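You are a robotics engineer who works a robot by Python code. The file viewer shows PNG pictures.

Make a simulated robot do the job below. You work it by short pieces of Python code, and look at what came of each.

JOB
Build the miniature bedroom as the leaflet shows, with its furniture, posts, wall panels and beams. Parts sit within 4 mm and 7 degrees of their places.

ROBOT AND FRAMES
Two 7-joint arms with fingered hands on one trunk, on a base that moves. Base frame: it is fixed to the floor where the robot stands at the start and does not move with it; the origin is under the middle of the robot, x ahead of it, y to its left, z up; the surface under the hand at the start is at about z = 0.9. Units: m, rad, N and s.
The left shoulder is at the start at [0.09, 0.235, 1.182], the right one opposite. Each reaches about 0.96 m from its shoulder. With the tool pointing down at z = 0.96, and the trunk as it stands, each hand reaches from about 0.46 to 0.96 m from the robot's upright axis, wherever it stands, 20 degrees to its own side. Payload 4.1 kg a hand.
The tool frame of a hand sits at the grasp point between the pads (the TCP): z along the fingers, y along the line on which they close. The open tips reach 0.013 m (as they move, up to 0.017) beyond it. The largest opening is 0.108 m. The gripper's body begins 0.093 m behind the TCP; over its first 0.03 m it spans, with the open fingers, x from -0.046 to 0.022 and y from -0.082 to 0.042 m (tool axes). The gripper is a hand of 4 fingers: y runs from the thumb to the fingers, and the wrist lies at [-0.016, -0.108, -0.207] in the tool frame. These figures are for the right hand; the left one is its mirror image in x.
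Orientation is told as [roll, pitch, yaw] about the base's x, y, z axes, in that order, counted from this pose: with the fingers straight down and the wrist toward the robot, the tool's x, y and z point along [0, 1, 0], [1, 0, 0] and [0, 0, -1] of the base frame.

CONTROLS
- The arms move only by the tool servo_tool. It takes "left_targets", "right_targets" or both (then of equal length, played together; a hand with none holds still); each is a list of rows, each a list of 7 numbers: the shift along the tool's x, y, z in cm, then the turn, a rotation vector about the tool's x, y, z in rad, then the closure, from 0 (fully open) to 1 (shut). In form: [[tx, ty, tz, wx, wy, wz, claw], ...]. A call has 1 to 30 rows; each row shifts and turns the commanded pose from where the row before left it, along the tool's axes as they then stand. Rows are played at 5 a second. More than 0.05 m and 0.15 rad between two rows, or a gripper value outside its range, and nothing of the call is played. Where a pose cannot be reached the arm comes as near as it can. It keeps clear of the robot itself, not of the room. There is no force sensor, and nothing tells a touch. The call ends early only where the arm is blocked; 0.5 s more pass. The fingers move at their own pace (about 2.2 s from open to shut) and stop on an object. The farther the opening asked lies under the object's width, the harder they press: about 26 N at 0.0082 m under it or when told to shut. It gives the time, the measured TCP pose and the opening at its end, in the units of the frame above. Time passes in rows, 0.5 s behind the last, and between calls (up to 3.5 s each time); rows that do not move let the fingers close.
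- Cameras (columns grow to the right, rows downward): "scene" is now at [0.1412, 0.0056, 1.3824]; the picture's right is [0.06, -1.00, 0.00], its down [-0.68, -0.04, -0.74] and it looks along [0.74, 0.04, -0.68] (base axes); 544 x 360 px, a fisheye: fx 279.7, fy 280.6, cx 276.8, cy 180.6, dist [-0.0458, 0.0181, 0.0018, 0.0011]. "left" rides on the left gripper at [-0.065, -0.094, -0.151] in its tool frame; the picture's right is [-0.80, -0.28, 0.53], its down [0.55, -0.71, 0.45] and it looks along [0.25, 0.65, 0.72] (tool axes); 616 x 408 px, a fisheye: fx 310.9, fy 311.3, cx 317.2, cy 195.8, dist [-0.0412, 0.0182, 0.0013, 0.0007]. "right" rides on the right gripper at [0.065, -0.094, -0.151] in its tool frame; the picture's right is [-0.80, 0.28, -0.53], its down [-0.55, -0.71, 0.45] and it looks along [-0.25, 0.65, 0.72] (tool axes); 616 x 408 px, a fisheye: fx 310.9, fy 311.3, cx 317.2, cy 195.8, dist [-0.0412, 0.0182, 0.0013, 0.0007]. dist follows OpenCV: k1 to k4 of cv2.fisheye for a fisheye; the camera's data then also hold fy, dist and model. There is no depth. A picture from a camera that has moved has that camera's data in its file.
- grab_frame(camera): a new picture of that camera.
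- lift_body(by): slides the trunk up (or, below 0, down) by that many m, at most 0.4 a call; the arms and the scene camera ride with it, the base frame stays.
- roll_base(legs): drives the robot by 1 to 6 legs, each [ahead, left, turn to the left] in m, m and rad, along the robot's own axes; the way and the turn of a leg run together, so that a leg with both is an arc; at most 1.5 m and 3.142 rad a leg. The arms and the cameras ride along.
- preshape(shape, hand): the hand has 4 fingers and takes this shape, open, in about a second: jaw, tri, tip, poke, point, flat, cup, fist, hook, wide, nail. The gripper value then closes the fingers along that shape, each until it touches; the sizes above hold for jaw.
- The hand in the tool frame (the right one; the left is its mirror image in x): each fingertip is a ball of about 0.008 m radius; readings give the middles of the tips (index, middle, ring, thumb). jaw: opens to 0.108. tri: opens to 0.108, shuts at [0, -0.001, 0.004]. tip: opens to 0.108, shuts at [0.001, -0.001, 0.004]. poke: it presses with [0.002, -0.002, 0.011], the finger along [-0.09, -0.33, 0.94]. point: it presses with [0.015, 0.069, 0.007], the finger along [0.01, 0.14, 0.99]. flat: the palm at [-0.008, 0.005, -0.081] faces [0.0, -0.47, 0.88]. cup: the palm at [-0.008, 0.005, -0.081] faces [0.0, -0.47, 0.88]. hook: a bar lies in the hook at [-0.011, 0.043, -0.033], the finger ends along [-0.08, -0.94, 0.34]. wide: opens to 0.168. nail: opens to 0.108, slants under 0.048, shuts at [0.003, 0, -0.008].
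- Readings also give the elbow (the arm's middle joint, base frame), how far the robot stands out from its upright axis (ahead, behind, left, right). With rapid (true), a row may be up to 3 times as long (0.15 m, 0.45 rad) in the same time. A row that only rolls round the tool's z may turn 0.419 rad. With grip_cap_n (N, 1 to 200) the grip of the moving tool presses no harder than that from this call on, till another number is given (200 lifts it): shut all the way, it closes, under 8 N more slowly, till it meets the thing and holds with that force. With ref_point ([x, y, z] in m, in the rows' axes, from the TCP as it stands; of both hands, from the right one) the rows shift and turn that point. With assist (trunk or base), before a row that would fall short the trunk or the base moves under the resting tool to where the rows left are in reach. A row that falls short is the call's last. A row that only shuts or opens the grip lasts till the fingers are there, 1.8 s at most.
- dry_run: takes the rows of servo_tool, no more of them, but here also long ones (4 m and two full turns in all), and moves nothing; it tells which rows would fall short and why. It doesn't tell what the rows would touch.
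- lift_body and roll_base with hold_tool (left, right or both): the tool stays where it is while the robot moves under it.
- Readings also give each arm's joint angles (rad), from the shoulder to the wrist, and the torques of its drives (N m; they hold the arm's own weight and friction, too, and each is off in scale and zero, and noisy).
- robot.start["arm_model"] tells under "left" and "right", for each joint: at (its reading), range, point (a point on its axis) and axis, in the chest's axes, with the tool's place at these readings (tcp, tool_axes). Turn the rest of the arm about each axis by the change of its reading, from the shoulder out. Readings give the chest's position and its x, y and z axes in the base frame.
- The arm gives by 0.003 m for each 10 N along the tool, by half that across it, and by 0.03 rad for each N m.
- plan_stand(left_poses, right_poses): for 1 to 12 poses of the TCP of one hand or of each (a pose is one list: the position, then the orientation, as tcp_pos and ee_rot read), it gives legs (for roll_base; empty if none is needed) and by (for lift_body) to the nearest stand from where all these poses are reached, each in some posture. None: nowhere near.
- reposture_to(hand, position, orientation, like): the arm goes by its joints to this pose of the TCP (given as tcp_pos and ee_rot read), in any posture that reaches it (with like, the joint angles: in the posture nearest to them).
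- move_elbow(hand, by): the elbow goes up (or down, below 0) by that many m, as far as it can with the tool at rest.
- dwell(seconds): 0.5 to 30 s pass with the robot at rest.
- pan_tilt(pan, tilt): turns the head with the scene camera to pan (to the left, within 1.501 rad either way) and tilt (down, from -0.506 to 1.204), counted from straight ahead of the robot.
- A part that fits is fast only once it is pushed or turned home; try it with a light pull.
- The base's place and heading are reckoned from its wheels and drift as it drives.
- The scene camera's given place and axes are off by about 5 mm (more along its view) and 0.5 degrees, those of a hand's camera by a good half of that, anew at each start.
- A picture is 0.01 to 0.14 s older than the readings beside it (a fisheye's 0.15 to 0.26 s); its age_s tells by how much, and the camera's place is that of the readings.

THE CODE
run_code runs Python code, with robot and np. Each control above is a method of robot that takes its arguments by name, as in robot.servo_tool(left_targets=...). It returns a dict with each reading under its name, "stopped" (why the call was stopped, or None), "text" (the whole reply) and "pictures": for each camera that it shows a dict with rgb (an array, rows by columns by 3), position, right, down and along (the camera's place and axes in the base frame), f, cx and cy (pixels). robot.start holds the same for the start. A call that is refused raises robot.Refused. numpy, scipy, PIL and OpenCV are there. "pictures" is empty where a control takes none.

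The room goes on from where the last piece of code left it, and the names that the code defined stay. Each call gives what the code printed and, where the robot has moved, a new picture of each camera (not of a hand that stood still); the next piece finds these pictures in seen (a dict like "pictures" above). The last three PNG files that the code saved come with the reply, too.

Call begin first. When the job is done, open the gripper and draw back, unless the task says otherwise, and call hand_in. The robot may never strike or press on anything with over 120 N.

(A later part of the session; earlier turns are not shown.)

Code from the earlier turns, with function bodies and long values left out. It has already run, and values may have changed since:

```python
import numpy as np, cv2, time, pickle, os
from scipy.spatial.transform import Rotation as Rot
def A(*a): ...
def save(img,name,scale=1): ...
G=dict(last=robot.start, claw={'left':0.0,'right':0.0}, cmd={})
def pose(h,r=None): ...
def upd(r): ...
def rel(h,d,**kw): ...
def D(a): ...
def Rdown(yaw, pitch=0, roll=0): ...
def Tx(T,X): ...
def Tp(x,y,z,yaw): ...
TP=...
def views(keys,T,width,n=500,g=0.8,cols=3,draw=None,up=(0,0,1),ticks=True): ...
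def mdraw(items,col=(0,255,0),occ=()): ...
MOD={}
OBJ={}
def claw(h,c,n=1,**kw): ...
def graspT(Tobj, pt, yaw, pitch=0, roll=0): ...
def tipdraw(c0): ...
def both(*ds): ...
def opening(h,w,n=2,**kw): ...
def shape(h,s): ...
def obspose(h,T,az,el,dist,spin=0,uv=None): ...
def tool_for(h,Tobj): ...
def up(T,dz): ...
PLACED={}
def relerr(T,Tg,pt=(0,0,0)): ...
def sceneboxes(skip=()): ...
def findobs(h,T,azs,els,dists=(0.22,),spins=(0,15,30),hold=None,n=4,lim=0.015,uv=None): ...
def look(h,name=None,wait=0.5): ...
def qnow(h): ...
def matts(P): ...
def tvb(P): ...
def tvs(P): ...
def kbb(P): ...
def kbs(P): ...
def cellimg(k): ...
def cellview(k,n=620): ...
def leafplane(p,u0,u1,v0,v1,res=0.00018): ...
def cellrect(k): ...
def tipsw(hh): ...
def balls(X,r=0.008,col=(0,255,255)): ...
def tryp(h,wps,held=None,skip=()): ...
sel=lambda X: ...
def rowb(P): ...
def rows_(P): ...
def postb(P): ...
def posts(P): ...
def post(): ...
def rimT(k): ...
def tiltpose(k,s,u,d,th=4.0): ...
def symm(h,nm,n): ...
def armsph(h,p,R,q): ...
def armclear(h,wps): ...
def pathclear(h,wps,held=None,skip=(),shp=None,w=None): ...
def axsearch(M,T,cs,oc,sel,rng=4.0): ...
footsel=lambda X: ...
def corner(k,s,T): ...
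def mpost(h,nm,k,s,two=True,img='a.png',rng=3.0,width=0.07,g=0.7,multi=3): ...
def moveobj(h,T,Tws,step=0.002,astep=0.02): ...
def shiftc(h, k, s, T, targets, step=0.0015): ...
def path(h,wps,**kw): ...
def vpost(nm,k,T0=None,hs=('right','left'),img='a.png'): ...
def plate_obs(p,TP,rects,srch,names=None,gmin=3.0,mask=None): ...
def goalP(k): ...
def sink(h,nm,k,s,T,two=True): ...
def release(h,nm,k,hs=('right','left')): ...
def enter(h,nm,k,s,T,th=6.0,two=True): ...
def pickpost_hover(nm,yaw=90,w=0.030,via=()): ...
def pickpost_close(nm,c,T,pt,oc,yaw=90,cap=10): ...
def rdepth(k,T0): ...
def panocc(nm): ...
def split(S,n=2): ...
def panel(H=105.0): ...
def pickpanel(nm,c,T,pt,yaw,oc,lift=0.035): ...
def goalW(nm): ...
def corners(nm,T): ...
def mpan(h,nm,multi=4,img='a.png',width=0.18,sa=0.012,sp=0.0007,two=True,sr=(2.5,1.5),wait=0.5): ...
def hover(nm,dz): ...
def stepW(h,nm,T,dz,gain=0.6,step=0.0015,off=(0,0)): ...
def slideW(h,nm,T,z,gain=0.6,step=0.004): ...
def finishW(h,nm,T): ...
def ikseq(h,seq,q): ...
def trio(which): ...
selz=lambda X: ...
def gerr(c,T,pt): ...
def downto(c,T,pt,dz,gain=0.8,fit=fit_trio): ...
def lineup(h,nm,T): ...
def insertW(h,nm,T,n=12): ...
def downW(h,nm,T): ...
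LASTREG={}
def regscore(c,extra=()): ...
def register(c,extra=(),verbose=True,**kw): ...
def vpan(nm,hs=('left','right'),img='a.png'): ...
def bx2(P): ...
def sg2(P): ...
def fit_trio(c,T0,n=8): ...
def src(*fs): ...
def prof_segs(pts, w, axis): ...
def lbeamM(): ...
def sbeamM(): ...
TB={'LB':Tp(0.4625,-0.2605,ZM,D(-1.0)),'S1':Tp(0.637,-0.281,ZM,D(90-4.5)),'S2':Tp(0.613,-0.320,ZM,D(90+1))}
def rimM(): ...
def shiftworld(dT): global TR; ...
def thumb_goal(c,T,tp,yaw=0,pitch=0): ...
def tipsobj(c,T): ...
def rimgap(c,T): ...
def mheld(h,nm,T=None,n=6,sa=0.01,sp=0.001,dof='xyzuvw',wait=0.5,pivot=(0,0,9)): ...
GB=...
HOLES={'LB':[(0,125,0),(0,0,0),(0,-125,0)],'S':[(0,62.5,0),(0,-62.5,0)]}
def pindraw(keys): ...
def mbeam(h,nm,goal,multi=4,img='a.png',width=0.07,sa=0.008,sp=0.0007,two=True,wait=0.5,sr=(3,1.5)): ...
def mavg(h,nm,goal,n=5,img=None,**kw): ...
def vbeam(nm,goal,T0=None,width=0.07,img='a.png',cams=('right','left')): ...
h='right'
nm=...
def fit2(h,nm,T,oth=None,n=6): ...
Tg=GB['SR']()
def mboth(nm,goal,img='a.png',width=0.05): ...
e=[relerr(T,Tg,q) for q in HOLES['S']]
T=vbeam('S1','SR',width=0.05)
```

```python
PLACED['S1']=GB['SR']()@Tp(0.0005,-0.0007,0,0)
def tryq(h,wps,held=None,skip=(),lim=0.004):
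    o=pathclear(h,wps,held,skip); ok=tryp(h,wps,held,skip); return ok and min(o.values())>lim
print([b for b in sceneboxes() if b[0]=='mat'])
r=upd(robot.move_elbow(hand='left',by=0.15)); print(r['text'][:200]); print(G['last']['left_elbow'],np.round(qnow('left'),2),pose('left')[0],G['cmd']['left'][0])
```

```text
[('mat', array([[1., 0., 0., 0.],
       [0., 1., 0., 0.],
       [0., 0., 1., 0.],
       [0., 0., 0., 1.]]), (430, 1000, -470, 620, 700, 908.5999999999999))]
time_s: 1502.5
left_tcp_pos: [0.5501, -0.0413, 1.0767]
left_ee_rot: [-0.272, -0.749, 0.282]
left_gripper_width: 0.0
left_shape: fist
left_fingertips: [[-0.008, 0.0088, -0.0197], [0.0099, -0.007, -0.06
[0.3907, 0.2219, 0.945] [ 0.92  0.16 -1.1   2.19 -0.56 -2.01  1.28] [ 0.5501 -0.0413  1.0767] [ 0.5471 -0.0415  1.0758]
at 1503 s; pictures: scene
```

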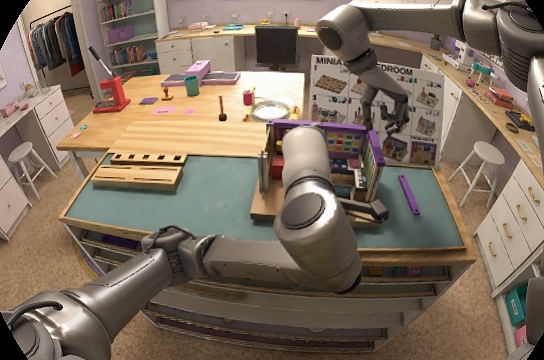

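```python
h='right'; nm='S2'; pt=(0,-3,9.5)
p,R=graspT(TB['S2'],pt,0,1.0); p0=G['cmd'][h][0]
wS=[(A(p0[0],p0[1],1.12),None),(A(0.62,-0.33,1.11),None),(A(0.60,-0.34,1.09),Rdown(-185)),(A(0.62,-0.33,1.06),R),(p+[0,0,0.05],R)]
if tryq(h,wS):
    path(h,wS,step=0.025,astep=0.13); opening(h,0.04,1); opening(h,0.028,2)
for i in range(3):
    rel('left',[0,0.015,0.03],step=0.015,quiet=True); print(G['last']['left_elbow'],np.round(qnow('left'),2))
c,T=fit2(h,nm,TB['S2'],n=10)
save(views([c],Tx(T,A(0,0,0.01)),0.2,n=700,cols=1,g=0.6,draw=both(mdraw([(MOD[nm],T)]),tipdraw(c))),'a.png')
```

```text
{} 12 every row is in reach
right pos [ 0.6283 -0.317   0.9708] rpy(deg) [ 0.2  0.5 92.1] w 0.0295 | err mm [-4.7 -0.3 -1. ] deg [0.5 0.2 0. ]
[0.3923, 0.2143, 0.9447] [ 0.91  0.14 -1.    2.24 -0.56 -2.02  1.16]
[0.388, 0.1915, 0.9405] [ 0.91  0.07 -0.87  2.26 -0.59 -2.02  1.  ]
[0.3876, 0.1704, 0.9466] [ 0.92  0.   -0.75  2.28 -0.61 -2.02  0.85]
  tips [[22.4, 11.2, 57.9], [21.2, -6.4, 58.5], [-22.1, 1.5, 59.2]] z 0.908 tq [-4.45, 1.21, 0.33, 0.26]
at 1517 s; pictures: scene, right, left, a.png
```

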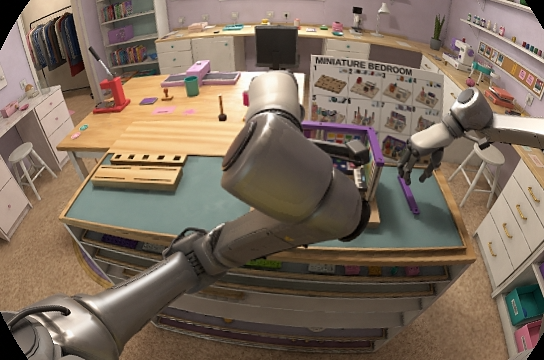

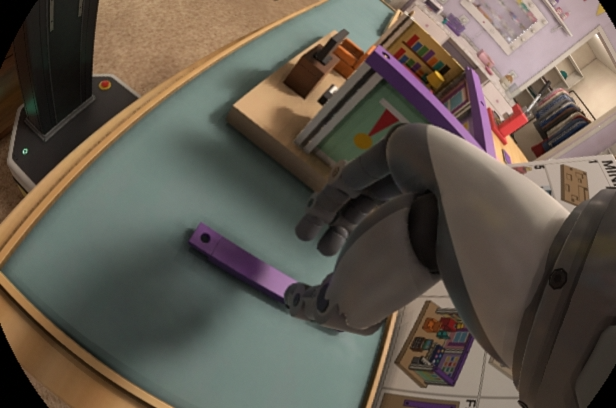

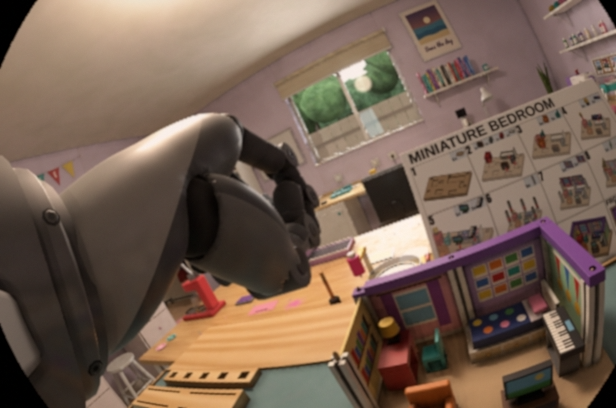

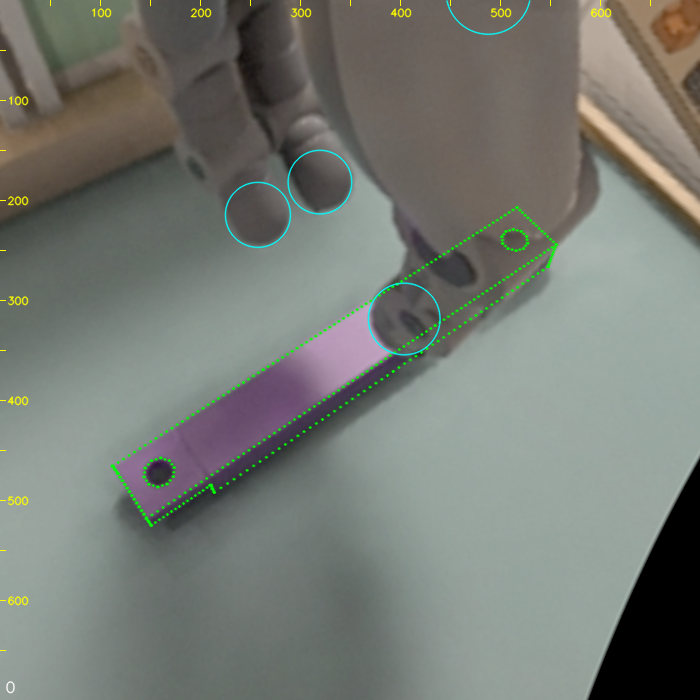

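```python
Tg=GB['SL'](); hp=graspT(Tg,(0,-3,9.5),0,1.0)
tgt=Tx(Tg,A(0,-0.02,0.01))
try: res=findobs('left',tgt,(-75,-60,-45,-35),(12,20),dists=(0.25,0.3),spins=(0,),n=16,hold=hp)
except Exception as e: print('ERR',e)
```

```text
(-75, 12, 0.25, 0) cl 111 hh 70 tcp [0.737 0.188 1.059] rpy [-21. -48. -37.] wrist [0.621 0.385 1.105] cam [0.585 0.293 1.1  ] zmin 1.011
(-75, 20, 0.25, 0) cl 124 hh 47 tcp [0.737 0.185 1.073] rpy [-14. -41. -42.] wrist [0.624 0.375 1.15 ] cam [0.587 0.284 1.133] zmin 1.034
(-60, 12, 0.25, 0) cl 126 hh 70 tcp [0.7   0.206 1.059] rpy [-21. -48. -22.] wrist [0.537 0.367 1.105] cam [0.526 0.268 1.1  ] zmin 1.011
(-60, 20, 0.25, 0) cl 143 hh 49 tcp [0.701 0.204 1.073] rpy [-14. -41. -27.] wrist [0.542 0.357 1.15 ] cam [0.531 0.26  1.133] zmin 1.034
(-45, 12, 0.25, 0) cl 128 hh 72 tcp [0.659 0.214 1.059] rpy [-21. -48.  -7.] wrist [0.46  0.328 1.105] cam [0.475 0.23  1.1  ] zmin 1.011
(-45, 20, 0.25, 0) cl 144 hh 50 tcp [0.661 0.213 1.073] rpy [-14. -41. -12.] wrist [0.468 0.32  1.15 ] cam [0.482 0.223 1.133] zmin 1.034
(-35, 12, 0.25, 0) cl 129 hh 77 tcp [0.632 0.214 1.059] rpy [-21. -48.   3.] wrist [0.416 0.291 1.105] cam [0.448 0.197 1.1  ] zmin 1.011
(-35, 20, 0.25, 0) cl 138 hh 55 tcp [0.634 0.212 1.073] rpy [-14. -41.  -2.] wrist [0.425 0.284 1.15 ] cam [0.456 0.191 1.133] zmin 1.034
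(-75, 12, 0.3, 0) cl 122 hh 95 tcp [0.724 0.235 1.069] rpy [-21. -48. -37.] wrist [0.608 0.433 1.116] cam [0.572 0.34  1.11 ] zmin 1.022
(-75, 20, 0.3, 0) cl 165 hh 70 tcp [0.725 0.23  1.09 ] rpy [-14. -41. -42.] wrist [0.611 0.42  1.167] cam [0.575 0.329 1.15 ] zmin 1.051
(-60, 12, 0.3, 0) cl 133 hh 93 tcp [0.675 0.248 1.069] rpy [-21. -48. -22.] wrist [0.512 0.409 1.116] cam [0.501 0.311 1.11 ] zmin 1.022
(-60, 20, 0.3, 0) cl 158 hh 68 tcp [0.678 0.244 1.09 ] rpy [-14. -41. -27.] wrist [0.519 0.398 1.167] cam [0.507 0.301 1.15 ] zmin 1.051
(-45, 12, 0.3, 0) cl 133 hh 97 tcp [0.625 0.249 1.069] rpy [-21. -48.  -7.] wrist [0.425 0.362 1.116] cam [0.441 0.264 1.11 ] zmin 1.022
(-45, 20, 0.3, 0) cl 158 hh 73 tcp [0.628 0.246 1.09 ] rpy [-14. -41. -12.] wrist [0.435 0.353 1.167] cam [0.449 0.256 1.15 ] zmin 1.051
(-35, 20, 0.3, 0) cl 161 hh 79 tcp [0.595 0.239 1.09 ] rpy [-14. -41.  -2.] wrist [0.386 0.311 1.167] cam [0.417 0.218 1.15 ] zmin 1.051
at 1517 s; pictures: scene
```

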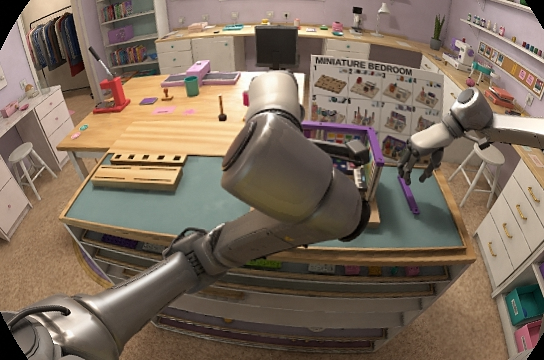

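```python
pr=obspose('left',tgt,-60,12,0.29,0); print(pr[0])
Rm=Rot.from_euler('xyz',[-10,-30,-10],degrees=True).as_matrix()@Rdown(0)
wl=[(A(0.60,0.09,1.19),Rm),(A(0.66,0.24,1.16),Rm),(pr[0]+[0,0,0.04],pr[1]),pr]
print(tryp('left',wl))
q=qnow('left')
for w_ in wl:
    q,S=armsph('left',w_[0],w_[1],q); print(np.round(q,2),np.round(S[[0,6,13],:3],3).tolist())
```

```text
[0.6803 0.2399 1.0671]
{'arm-mat': -28.2} 7 every row is in reach
True
[ 0.96  0.2  -0.2   2.34  0.27 -1.98  0.61] [[0.418, 0.175, 1.31], [0.417, 0.21, 1.157], [0.416, 0.251, 0.979]]
[ 0.77  0.51  0.05  2.21  0.61 -1.67  0.47] [[0.478, 0.325, 1.28], [0.427, 0.352, 1.133], [0.368, 0.385, 0.962]]
[ 0.52  0.46  0.22  2.09  1.05 -1.14  0.05] [[0.517, 0.401, 1.153], [0.414, 0.397, 1.033], [0.294, 0.391, 0.892]]
[ 0.45  0.45  0.19  2.08  1.07 -1.06 -0.02] [[0.517, 0.401, 1.113], [0.403, 0.397, 1.004], [0.27, 0.392, 0.875]]
at 1517 s; pictures: scene
```

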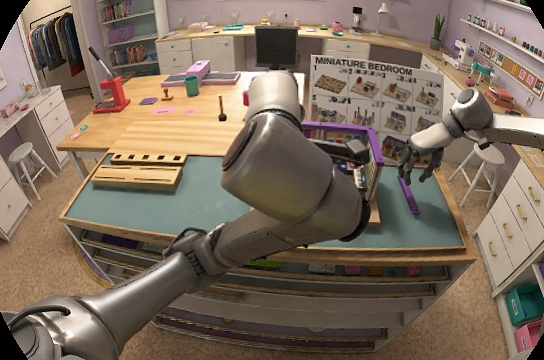

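```python
for w_ in wl:
    path('left',[w_],step=0.02,astep=0.08); print('   ',G['last']['left_elbow'],np.round(qnow('left'),2))
LASTREG.pop('left',None)
cl=register(look('left'))
```

```text
left pos [0.6032 0.0898 1.1904] rpy(deg) [ -9.6 -29.6 -10.5] w 0.0000 | err mm [ 3.2 -0.2  0.4] deg [ 0.4  0.3 -0.3]
    [0.4192, 0.2587, 0.9876] [ 0.97  0.23 -0.21  2.35  0.3  -1.98  0.64]
left pos [0.6621 0.2424 1.1601] rpy(deg) [ -9.7 -29.7 -10.3] w 0.0000 | err mm [2.1 2.4 0.1] deg [ 0.3  0.2 -0.2]
    [0.3793, 0.353, 0.9583] [ 0.8   0.41  0.12  2.22  0.56 -1.76  0.38]
left pos [0.6815 0.2405 1.1073] rpy(deg) [-20.5 -47.6 -22.1] w 0.0000 | err mm [1.2 0.6 0.2] deg [0.2 0.1 0.1]
    [0.3177, 0.3396, 0.8814] [ 0.58  0.3   0.34  2.11  1.   -1.31 -0.03]
left pos [0.6819 0.2395 1.0658] rpy(deg) [-20.5 -47.7 -22. ] w 0.0000 | err mm [ 1.6 -0.4 -1.3] deg [0.2 0.  0.1]
    [0.2949, 0.3293, 0.8617] [ 0.51  0.26  0.34  2.09  1.01 -1.27 -0.12]
reg left [777, 776, 774, 767, 477] [ 1.18 -2.27 -1.37  0.06 -0.09  0.23]
at 1524 s; pictures: scene, left
```

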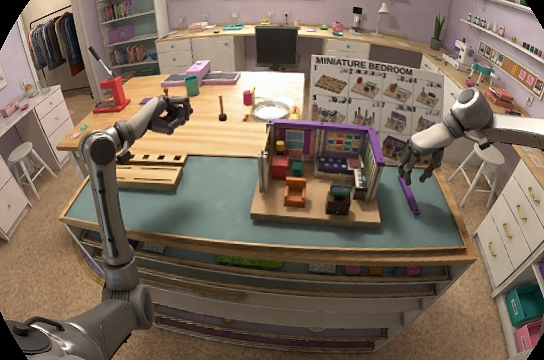

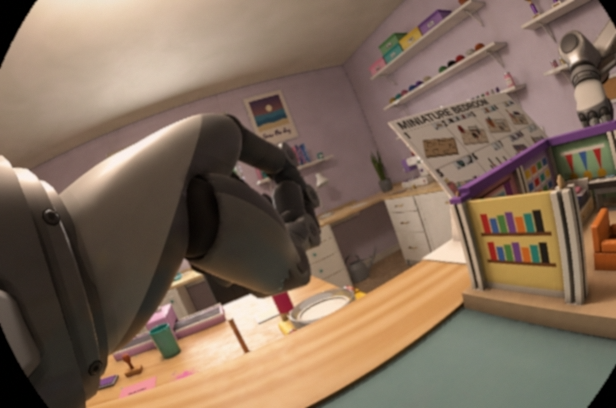

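```python
c,T=fit2(h,nm,T,n=8)
path(h,[thumb_goal(c,T,(-22,0,28),0,1.0)],step=0.008,quiet=True); c,T=fit2(h,nm,T,n=8)
path(h,[thumb_goal(c,T,(-22,0,15),0,1.0)],step=0.003,quiet=True); c,T=fit2(h,nm,T,n=8)
path(h,[thumb_goal(c,T,(-22,0,9.9),0,1.0)],step=0.0015,quiet=True); c,T=fit2(h,nm,T,n=8)
save(views([c],Tx(T,A(0,0,0.01)),0.2,n=700,cols=1,g=0.6,draw=both(mdraw([(MOD[nm],T)]),tipdraw(c))),'a.png')
```

```text
tips [[22.7, 11.1, 58.0], [21.5, -6.5, 58.6], [-21.8, 1.5, 59.4]] z 0.9081 tq [-4.59, 1.24, 0.34, 0.25]
  tips [[22.6, 9.2, 24.9], [21.4, -8.4, 25.6], [-21.9, -0.4, 26.7]] z 0.9081 tq [-4.29, 1.21, 0.33, 0.28]
  tips [[22.2, 9.3, 13.4], [20.9, -8.3, 14.0], [-22.3, 0.1, 15.5]] z 0.9082 tq [-4.73, 1.18, 0.33, 0.31]
  tips [[22.1, 9.9, 8.9], [20.9, -7.7, 9.5], [-22.4, 0.3, 10.4]] z 0.9084 tq [-4.46, 1.18, 0.32, 0.28]
at 1530 s; pictures: scene, right, a.png
```

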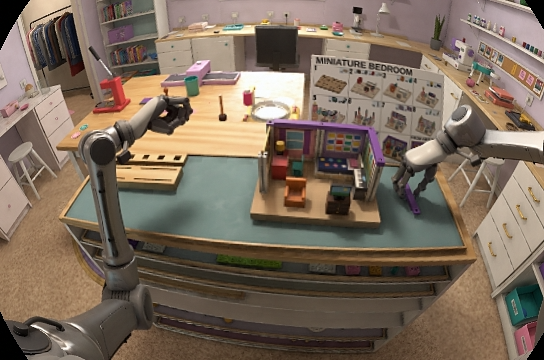

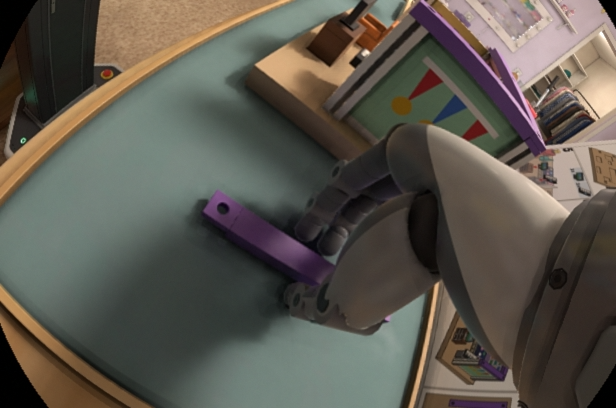

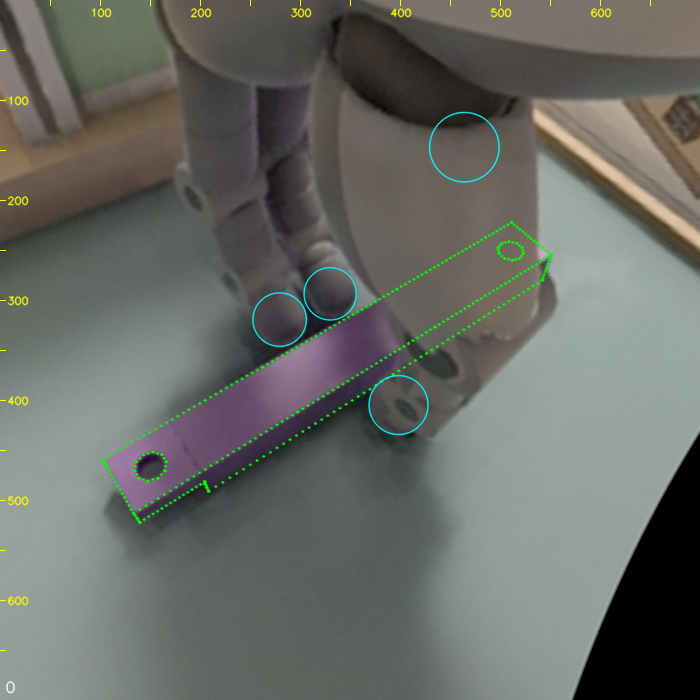

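```python
claw(h,1.0,3,grip_cap_n=12)
c,T=mheld(h,nm,T,n=10,sa=0.02,pivot=(0,0,9))
rel(h,[0,0,0.014],step=0.003,quiet=True); c,T=mheld(h,nm,n=12,sa=0.025,pivot=(0,0,9))
upd(robot.dwell(seconds=2)); c,T=mheld(h,nm,n=12,sa=0.025,pivot=(0,0,9))
save(views([c],Tx(T,A(0,0,0.01)),0.2,n=800,cols=1,g=0.6,draw=both(mdraw([(MOD[nm],T)]),tipdraw(c))),'a.png')
```

```text
held [[13.4, 10.1, 10.9], [12.2, -7.9, 11.5], [-16.0, 1.0, 11.3]] rpy [ 2.1  0.9 93. ] sc 100 w 0.0131
held [[13.3, 10.1, 10.8], [13.0, -10.0, 11.5], [-16.8, 0.7, 12.2]] rpy [ 2.1  2.2 92.7] sc 108 w 0.0134
held [[14.4, 10.4, 9.1], [14.5, -9.7, 8.7], [-15.3, 0.6, 9.8]] rpy [-1.   1.1 91.6] sc 105 w 0.013
at 1537 s; pictures: scene, right, a.png
```

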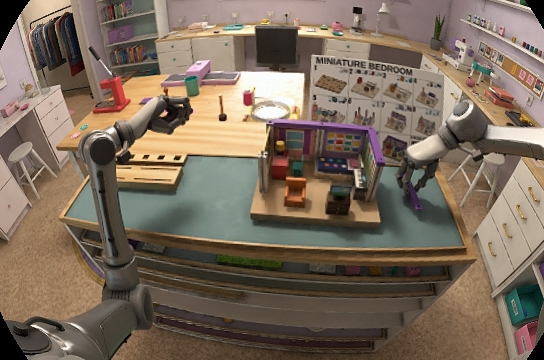

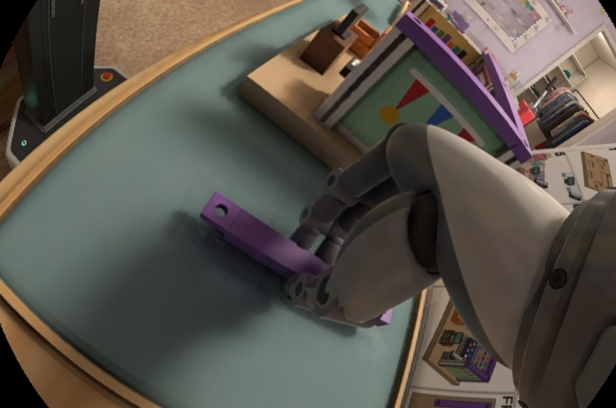

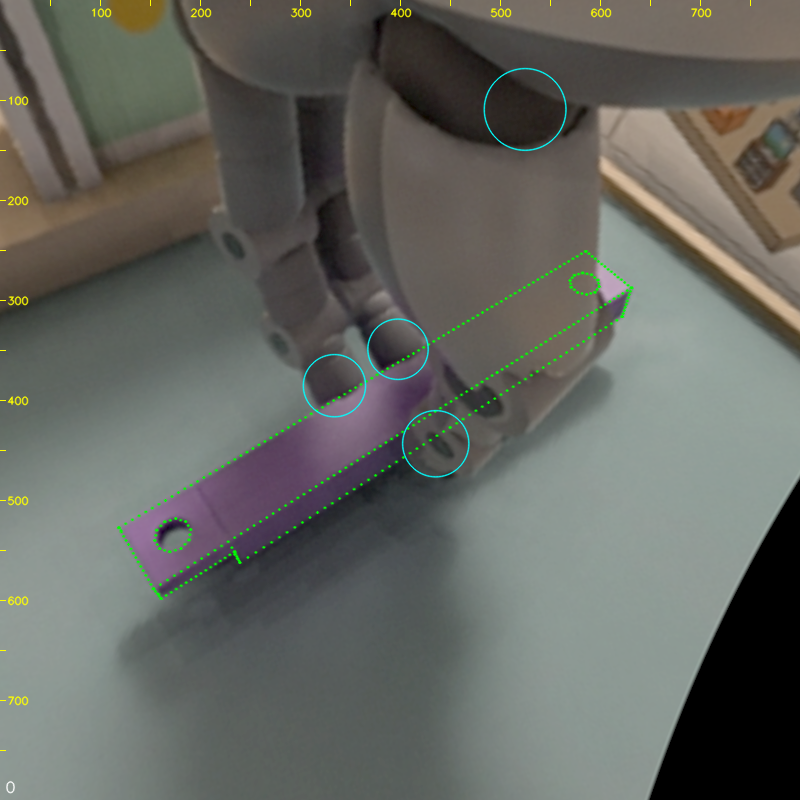

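```python
OBJ.pop('S2',None); Tg=GB['SL']()
p,R=tool_for(h,up(Tg,0.04)); p0,R0_=G['cmd'][h]
w=[(p0+[0,-0.004,0.035],None),(A(0.61,-0.35,1.0),None),(A(0.60,-0.35,1.0),Rdown(-185)),(A(0.62,-0.35,1.02),R),(A(0.63,-0.33,p[2]+0.015),R),(p+[0,0,0.015],R),(p,R)]
ok=tryq(h,w,held=nm)
if ok:
    path(h,w[:4],step=0.015,astep=0.1); c,T=mheld(h,nm,n=12,sa=0.025,pivot=(0,0,9))
    upd(robot.dwell(seconds=1.5)); c,T=mheld(h,nm,n=12,sa=0.025,pivot=(0,0,9))
    save(views([c],Tx(T,A(0,0,0.01)),0.2,n=700,cols=1,g=0.6,draw=both(mdraw([(MOD[nm],T)]),tipdraw(c))),'a.png')
```

```text
{'held-mat': 23.2, 'mat': 25.4, 'held-p0': 27.0, 'held-p1': 27.8} 17 every row is in reach
right pos [ 0.6177 -0.3503  1.0186] rpy(deg) [  1.3   0.3 -92.4] w 0.0131 | err mm [-2.3 -0.3 -1.4] deg [ 0.7 -0.3 -0.1]
held [[14.6, 11.4, 9.2], [13.9, -8.3, 8.4], [-15.4, 0.6, 10.4]] rpy [  0.7  -0.2 -94.3] sc 123 w 0.0135
held [[14.4, 11.4, 9.2], [13.7, -8.3, 8.6], [-15.6, 0.6, 10.7]] rpy [  1.1  -0.6 -94.3] sc 125 w 0.0135
at 1548 s; pictures: scene, right, a.png
```

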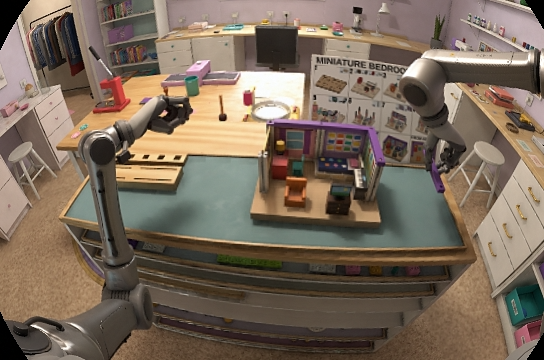

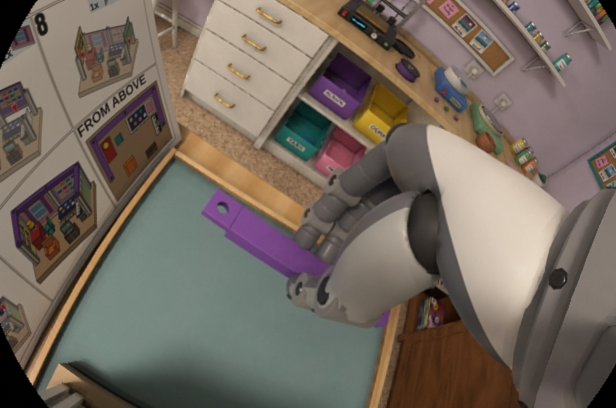

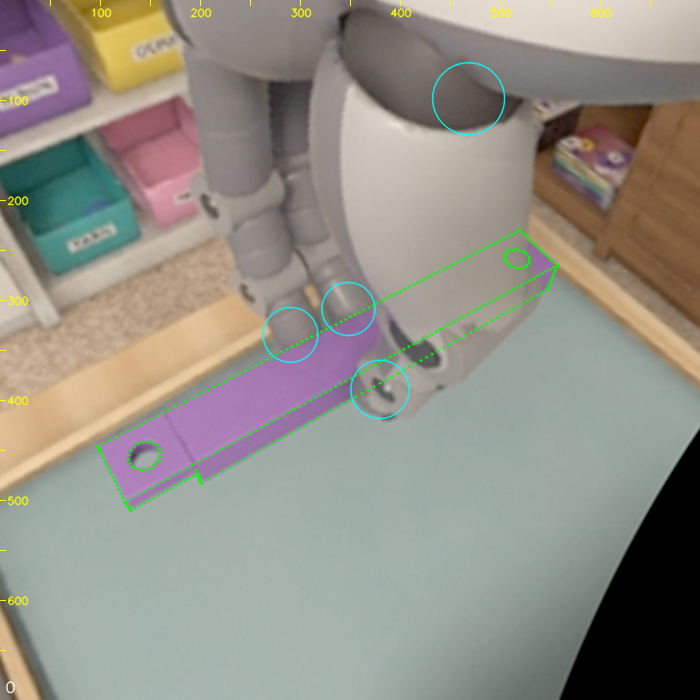

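```python
p,R=tool_for(h,up(Tg,0.04))
w=[(A(0.63,-0.33,p[2]+0.012),R),(A(0.64,-0.05,p[2]+0.012),R),(p+[0,0,0.01],R),(p,R)]
if tryq(h,w,held=nm):
    path(h,w,step=0.02,astep=0.1); LASTREG.pop('right',None)
    T=mbeam(h,nm,'SL',width=0.12,multi=12,sa=0.02,sr=(5,3,1.5))
```

```text
{'held-p0': 27.0, 'held-p1': 27.8} 7 every row is in reach
right pos [0.6682 0.0519 1.0947] rpy(deg) [  0.1   1.4 -91.3] w 0.0134 | err mm [-0.6 -2.3  3.7] deg [ 0.5 -0.  -0. ]
S2 holes [[0.1, -2.3, 43.9], [2.7, -2.2, 44.2]] rot [-0.2  2.2  1.2] | slip [-0.9  0.2  0.8 -0.1  1.6  1.3] sc 258 tq [-7.23, 0.15, 0.53, 0.32]
at 1555 s; pictures: scene, right, a.png
```

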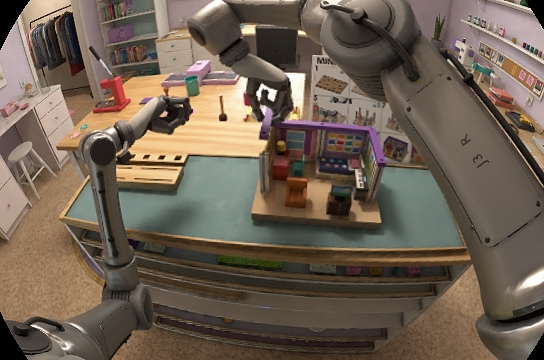

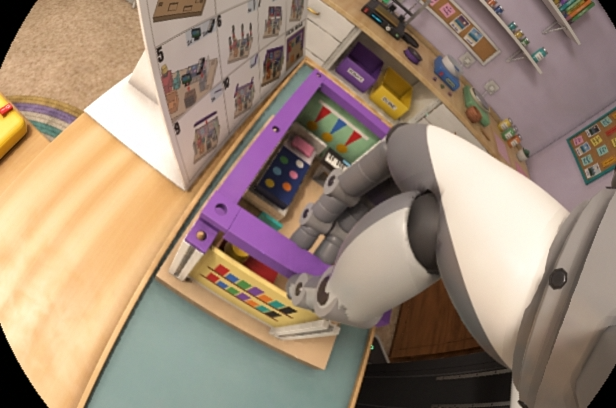

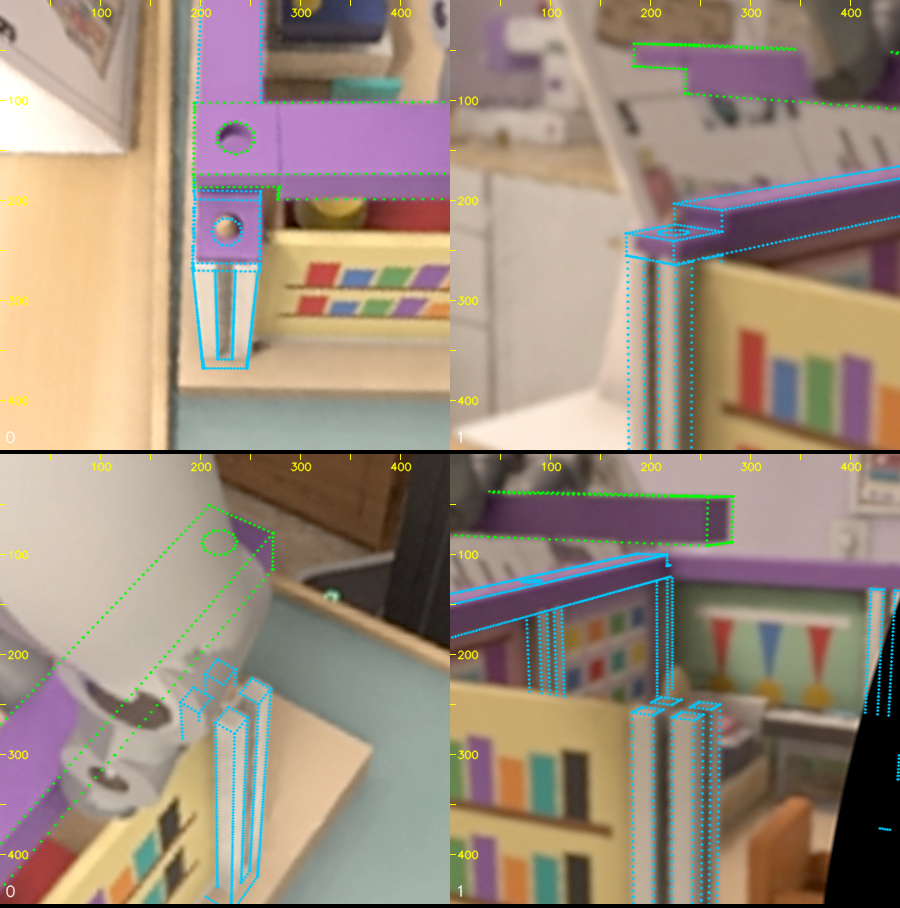

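```python
Tb=Tg@Tp(-0.0004,-0.0009,0,D(0.3))
moveobj(h,T,[up(Tb,0.034),up(Tb,0.022)],step=0.003)
T=mboth(nm,'SL',img=None); Tm=mavg(h,nm,'SL',n=3)
moveobj(h,Tm,[up(Tb,0.0185),up(Tb,0.0145)],step=0.002)
Tm=mavg(h,nm,'SL',n=2); T=mboth(nm,'SL',width=0.06)
```

```text
S2 holes [[-2.6, -2.0, 21.2], [-2.0, -2.0, 22.0]] rot [-0.4  1.   0.3] | slip [-0.6  0.1  0.7 -0.2  0.8  0.1] sc 214 tq [-7.31, 0.18, 0.59, 0.27]
  LB hole in the goal frame [ 0.5 -0.8  0.2]
mid [[-3.0, -2.0, 21.7], [-1.7, -2.0, 21.8]] rot [-0.   0.9  0.6] range [0.3 0.3 0.1 1.1 0.3 0.9] | last [[-2.4, -2.1, 21.1], [-2.1, -2.1, 22.3]] tq [-7.16, 0.18, 0.49, 0.31]
mid [[-1.0, -1.1, 15.3], [-1.1, -1.1, 15.1]] rot [ 0.1  0.3 -0.1] range [0.1 0.  0.1 0.  0.  0. ] | last [[-1.0, -1.1, 15.4], [-1.1, -1.1, 15.2]] tq [-7.23, 0.08, 0.48, 0.29]
S2 holes [[-1.0, -1.1, 15.4], [-1.1, -1.1, 15.1]] rot [ 0.1  0.2 -0. ] | slip [-0.  -0.  -0.   0.  -0.1  0. ] sc 221 tq [-6.97, 0.09, 0.58, 0.31]
  LB hole in the goal frame [ 0.6 -0.9  0.2]
at 1562 s; pictures: scene, right, a.png
```

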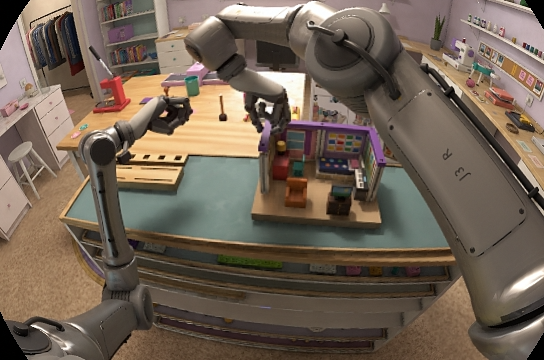

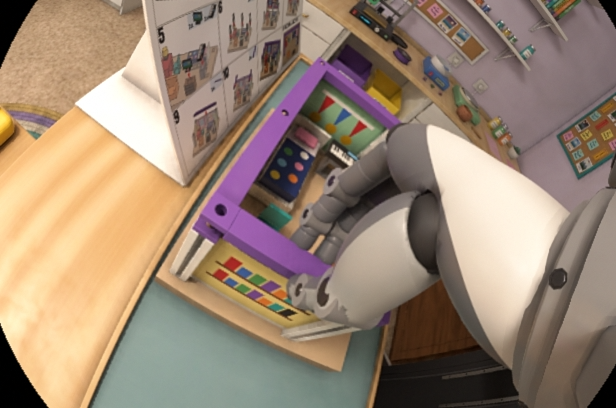

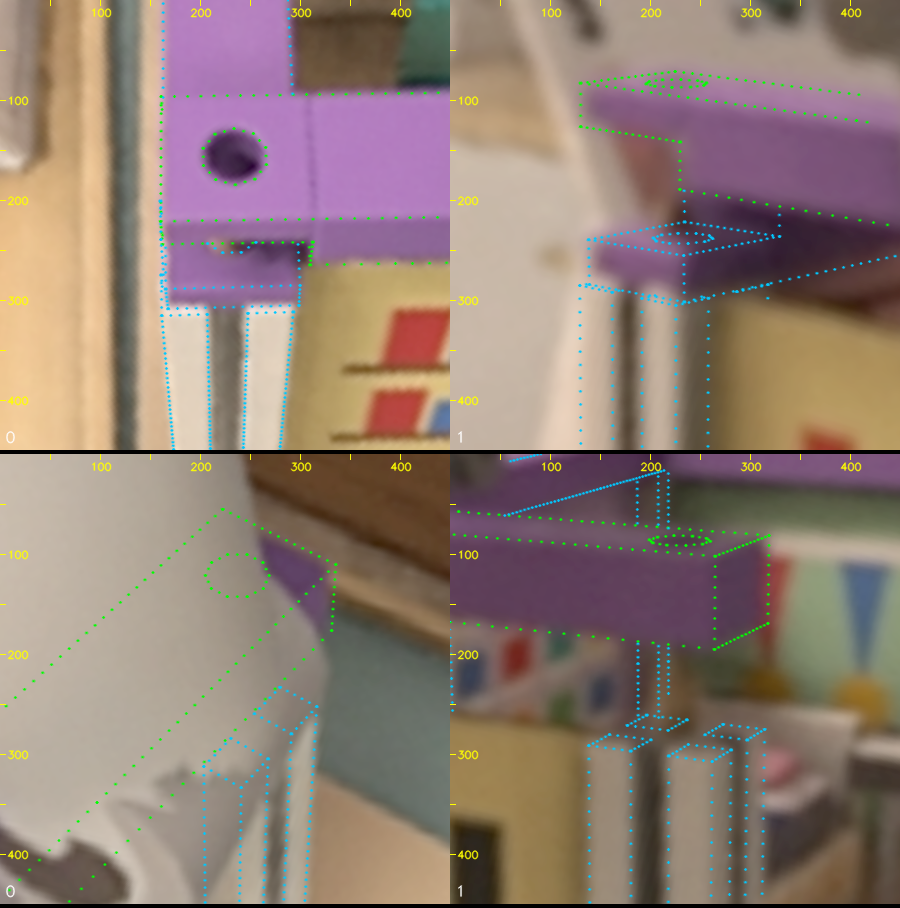

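```python
rel(h,Tg[:3,:3]@A(0.0002,-0.0002,-0.008),step=0.0017,quiet=True); T=mboth(nm,'SL',width=0.05)
```

```text
S2 holes [[-0.4, -1.0, 7.5], [-0.1, -1.0, 7.1]] rot [ 0.2 -1.   0.1] | slip [ 0.3 -0.   0.2  0.1 -1.2  0.2] sc 207 tq [-7.42, 0.11, 0.58, 0.24]
  LB hole in the goal frame [ 0.6 -1.   0.2]
at 1564 s; pictures: scene, right, a.png
```

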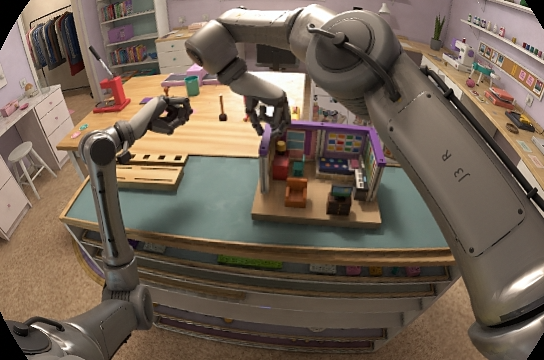

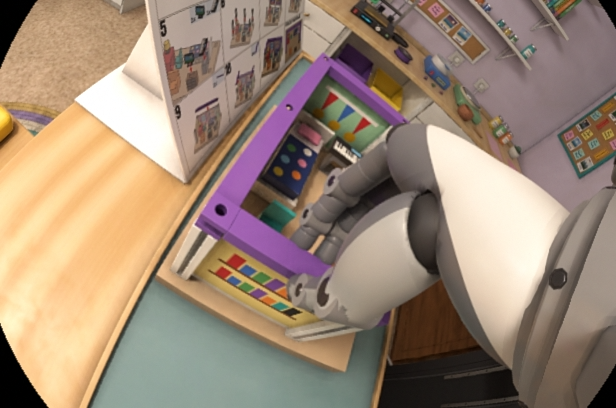

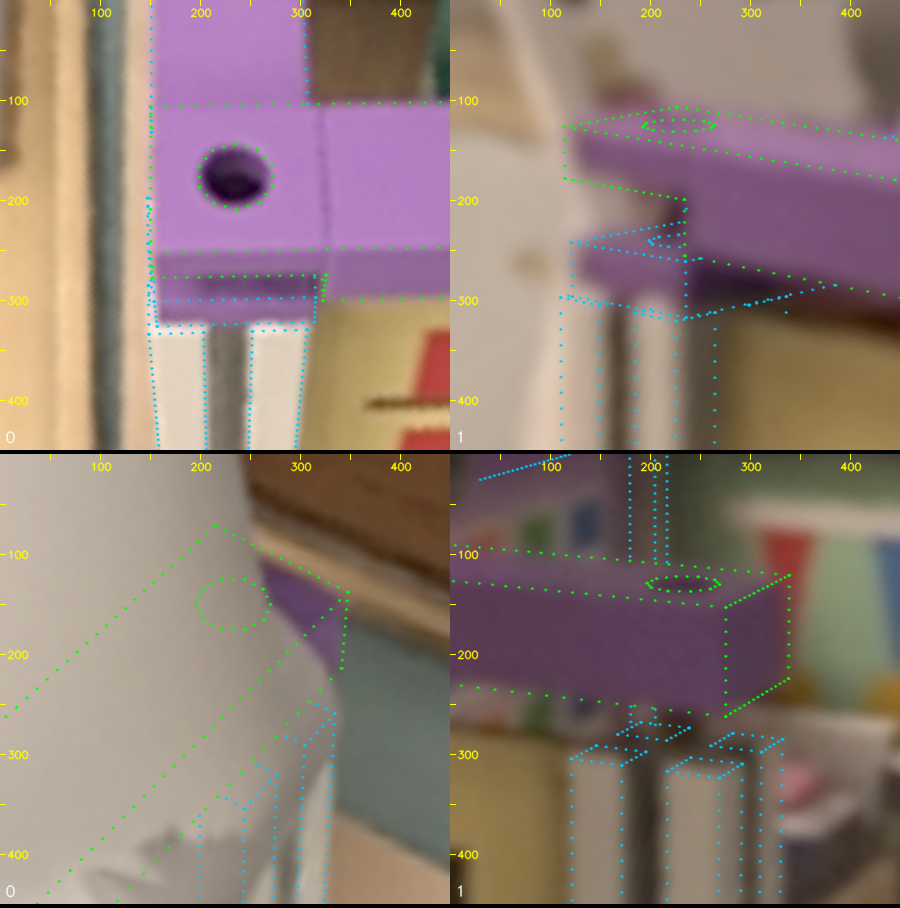

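```python
rel(h,Tg[:3,:3]@A(-0.0002,-0.0003,-0.004),step=0.0013,quiet=True); T=mboth(nm,'SL',img=None)
e=[relerr(T,Tg,q) for q in HOLES['S']]
if e[0][2]<4.3:
    rel(h,[0,0,-(relerr(T,Tg)[2]+0.5)*0.001],step=0.0012,quiet=True)
T=mboth(nm,'SL')
```

```text
S2 holes [[-0.7, -1.3, 3.4], [-0.4, -1.3, 3.2]] rot [ 0.1 -0.5  0.1] | slip [ 0.1  0.3 -0.3 -0.1  0.4 -0. ] sc 206 tq [-7.18, 0.1, 0.52, 0.34]
  LB hole in the goal frame [ 0.6 -1.   0.2]
S2 holes [[-0.4, -1.2, 0.2], [-0.0, -1.2, 0.9]] rot [-0.3 -0.5  0.2] | slip [-0.1 -0.3  0.5 -0.4  0.   0.1] sc 213 tq [-6.67, 0.29, 0.43, 0.22]
  LB hole in the goal frame [ 0.6 -1.   0.2]
at 1568 s; pictures: scene, right, a.png
```

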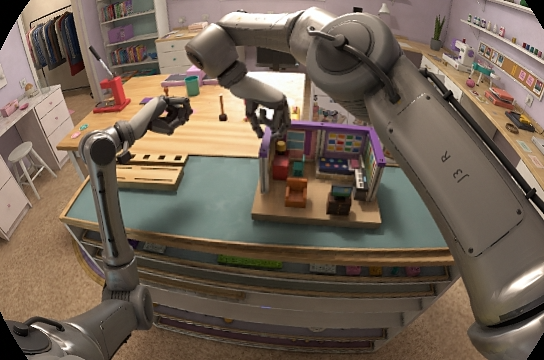

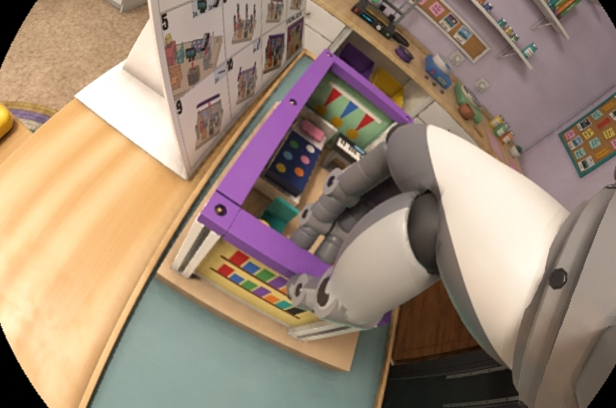

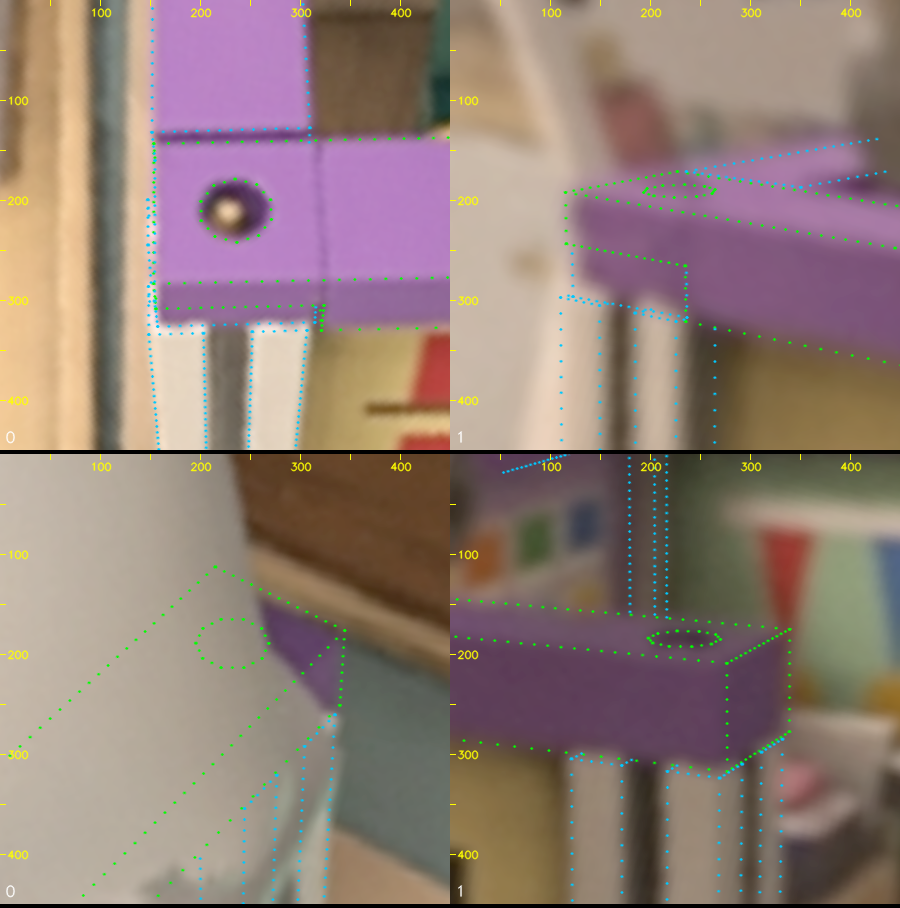

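```python
rel(h,[0,0,-0.0015],step=0.0015,quiet=True); T=mboth(nm,'SL',img=None)
rel(h,[0,0,0.0015],step=0.0015,quiet=True); opening(h,0.030,3); rel(h,[0,0,0.05],step=0.008,quiet=True)
T=vbeam('S2','SL',width=0.05)
```

```text
LARGE ERROR 0.007032748868037706 0.014825302697245003 ["right joints allow a turn about the tool's z of"]
S2 holes [[-0.4, -1.2, 0.2], [-0.1, -1.2, 0.8]] rot [-0.3 -0.5  0.2] | slip [ 0.1  0.  -0.1  0.  -0.  -0. ] sc 214 tq [-6.41, 0.42, 0.35, 0.26]
  LB hole in the goal frame [ 0.7 -1.   0.2]
S2 holes [[-0.1, -1.1, 0.1], [0.1, -1.1, 0.6]] rot [-0.2 -0.9  0.1] sc 289
at 1574 s; pictures: scene, right, a.png
```

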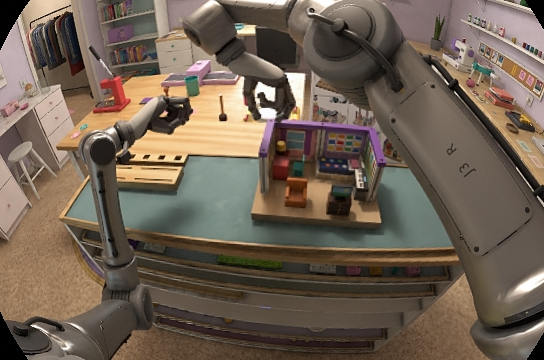

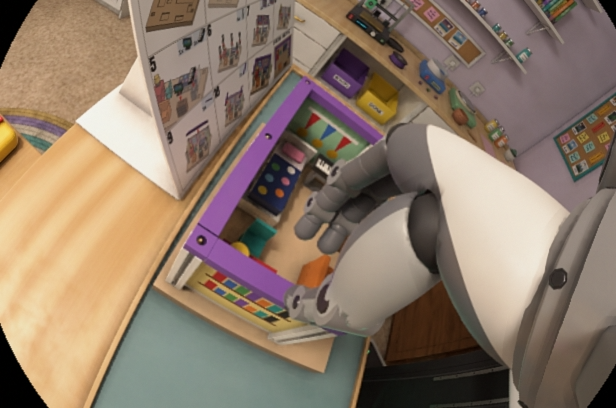

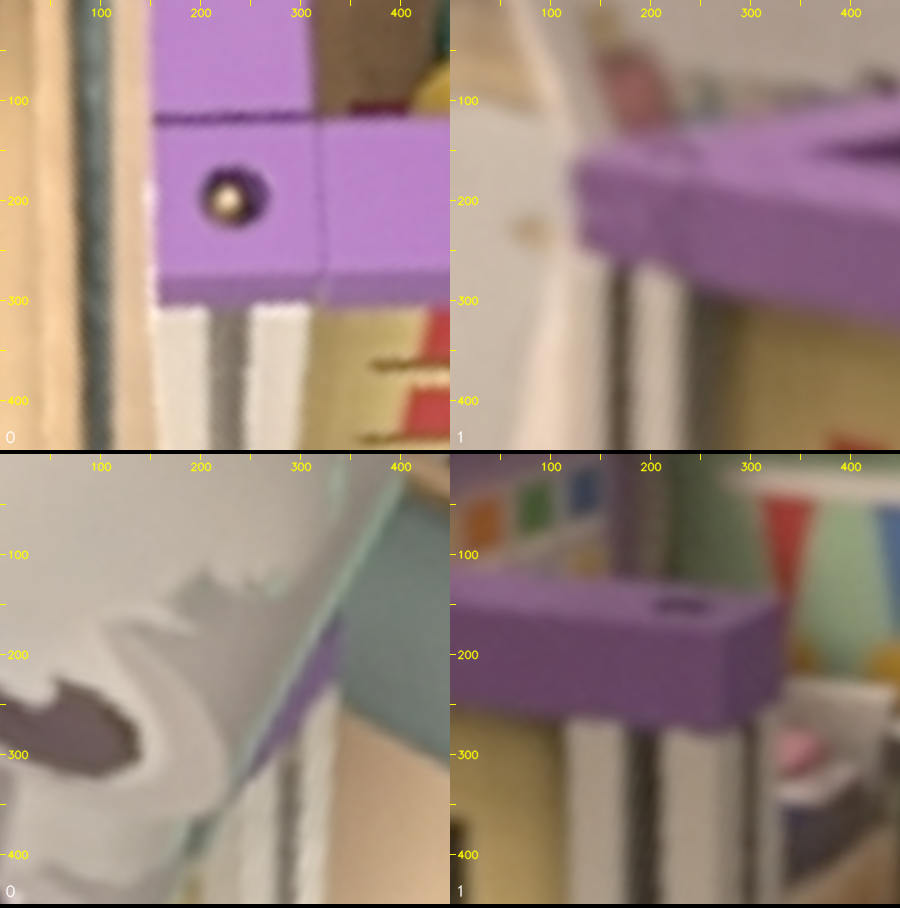

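```python
p0=G['cmd'][h][0]
path(h,[(A(p0[0]-0.02,p0[1]-0.03,1.15),None)],step=0.02,quiet=True)
tgt=Tx(TP,A(-0.07,0,0.04))
pr=obspose('right',tgt,-3,42,0.34,0,uv=(170,200)); print(pr[0],np.round(Rot.from_matrix(pr[1]@Rdown(0).T).as_euler('xyz',degrees=True)))
w=[(A(0.62,-0.12,1.17),Rdown(-50)),(pr[0]+[0,0,0.03],pr[1]),pr]
if tryq(h,w):
    path(h,w,step=0.025,astep=0.12); shape(h,'fist'); LASTREG.pop('right',None)
    cf=register(look(h)); print(G['last']['right_elbow'])
    save(views([cf],tgt,0.36,n=1000,cols=1,g=0.75,ticks=False),'a.png')
```

```text
[ 0.5131 -0.1518  1.081 ] [  8. -19. -24.]
{} 5 every row is in reach
right pos [ 0.5117 -0.1521  1.0803] rpy(deg) [  8.4 -18.9 -23.8] w 0.0297 | err mm [-1.4 -0.3 -0.7] deg [0.3 0.1 0. ]
reg right [1255, 1255, 1255, 1254, 1249] [-0.32  1.13 -1.39 -0.12  0.2   0.13]
[0.3331, -0.3767, 1.4601]
at 1581 s; pictures: scene, right, a.png
```

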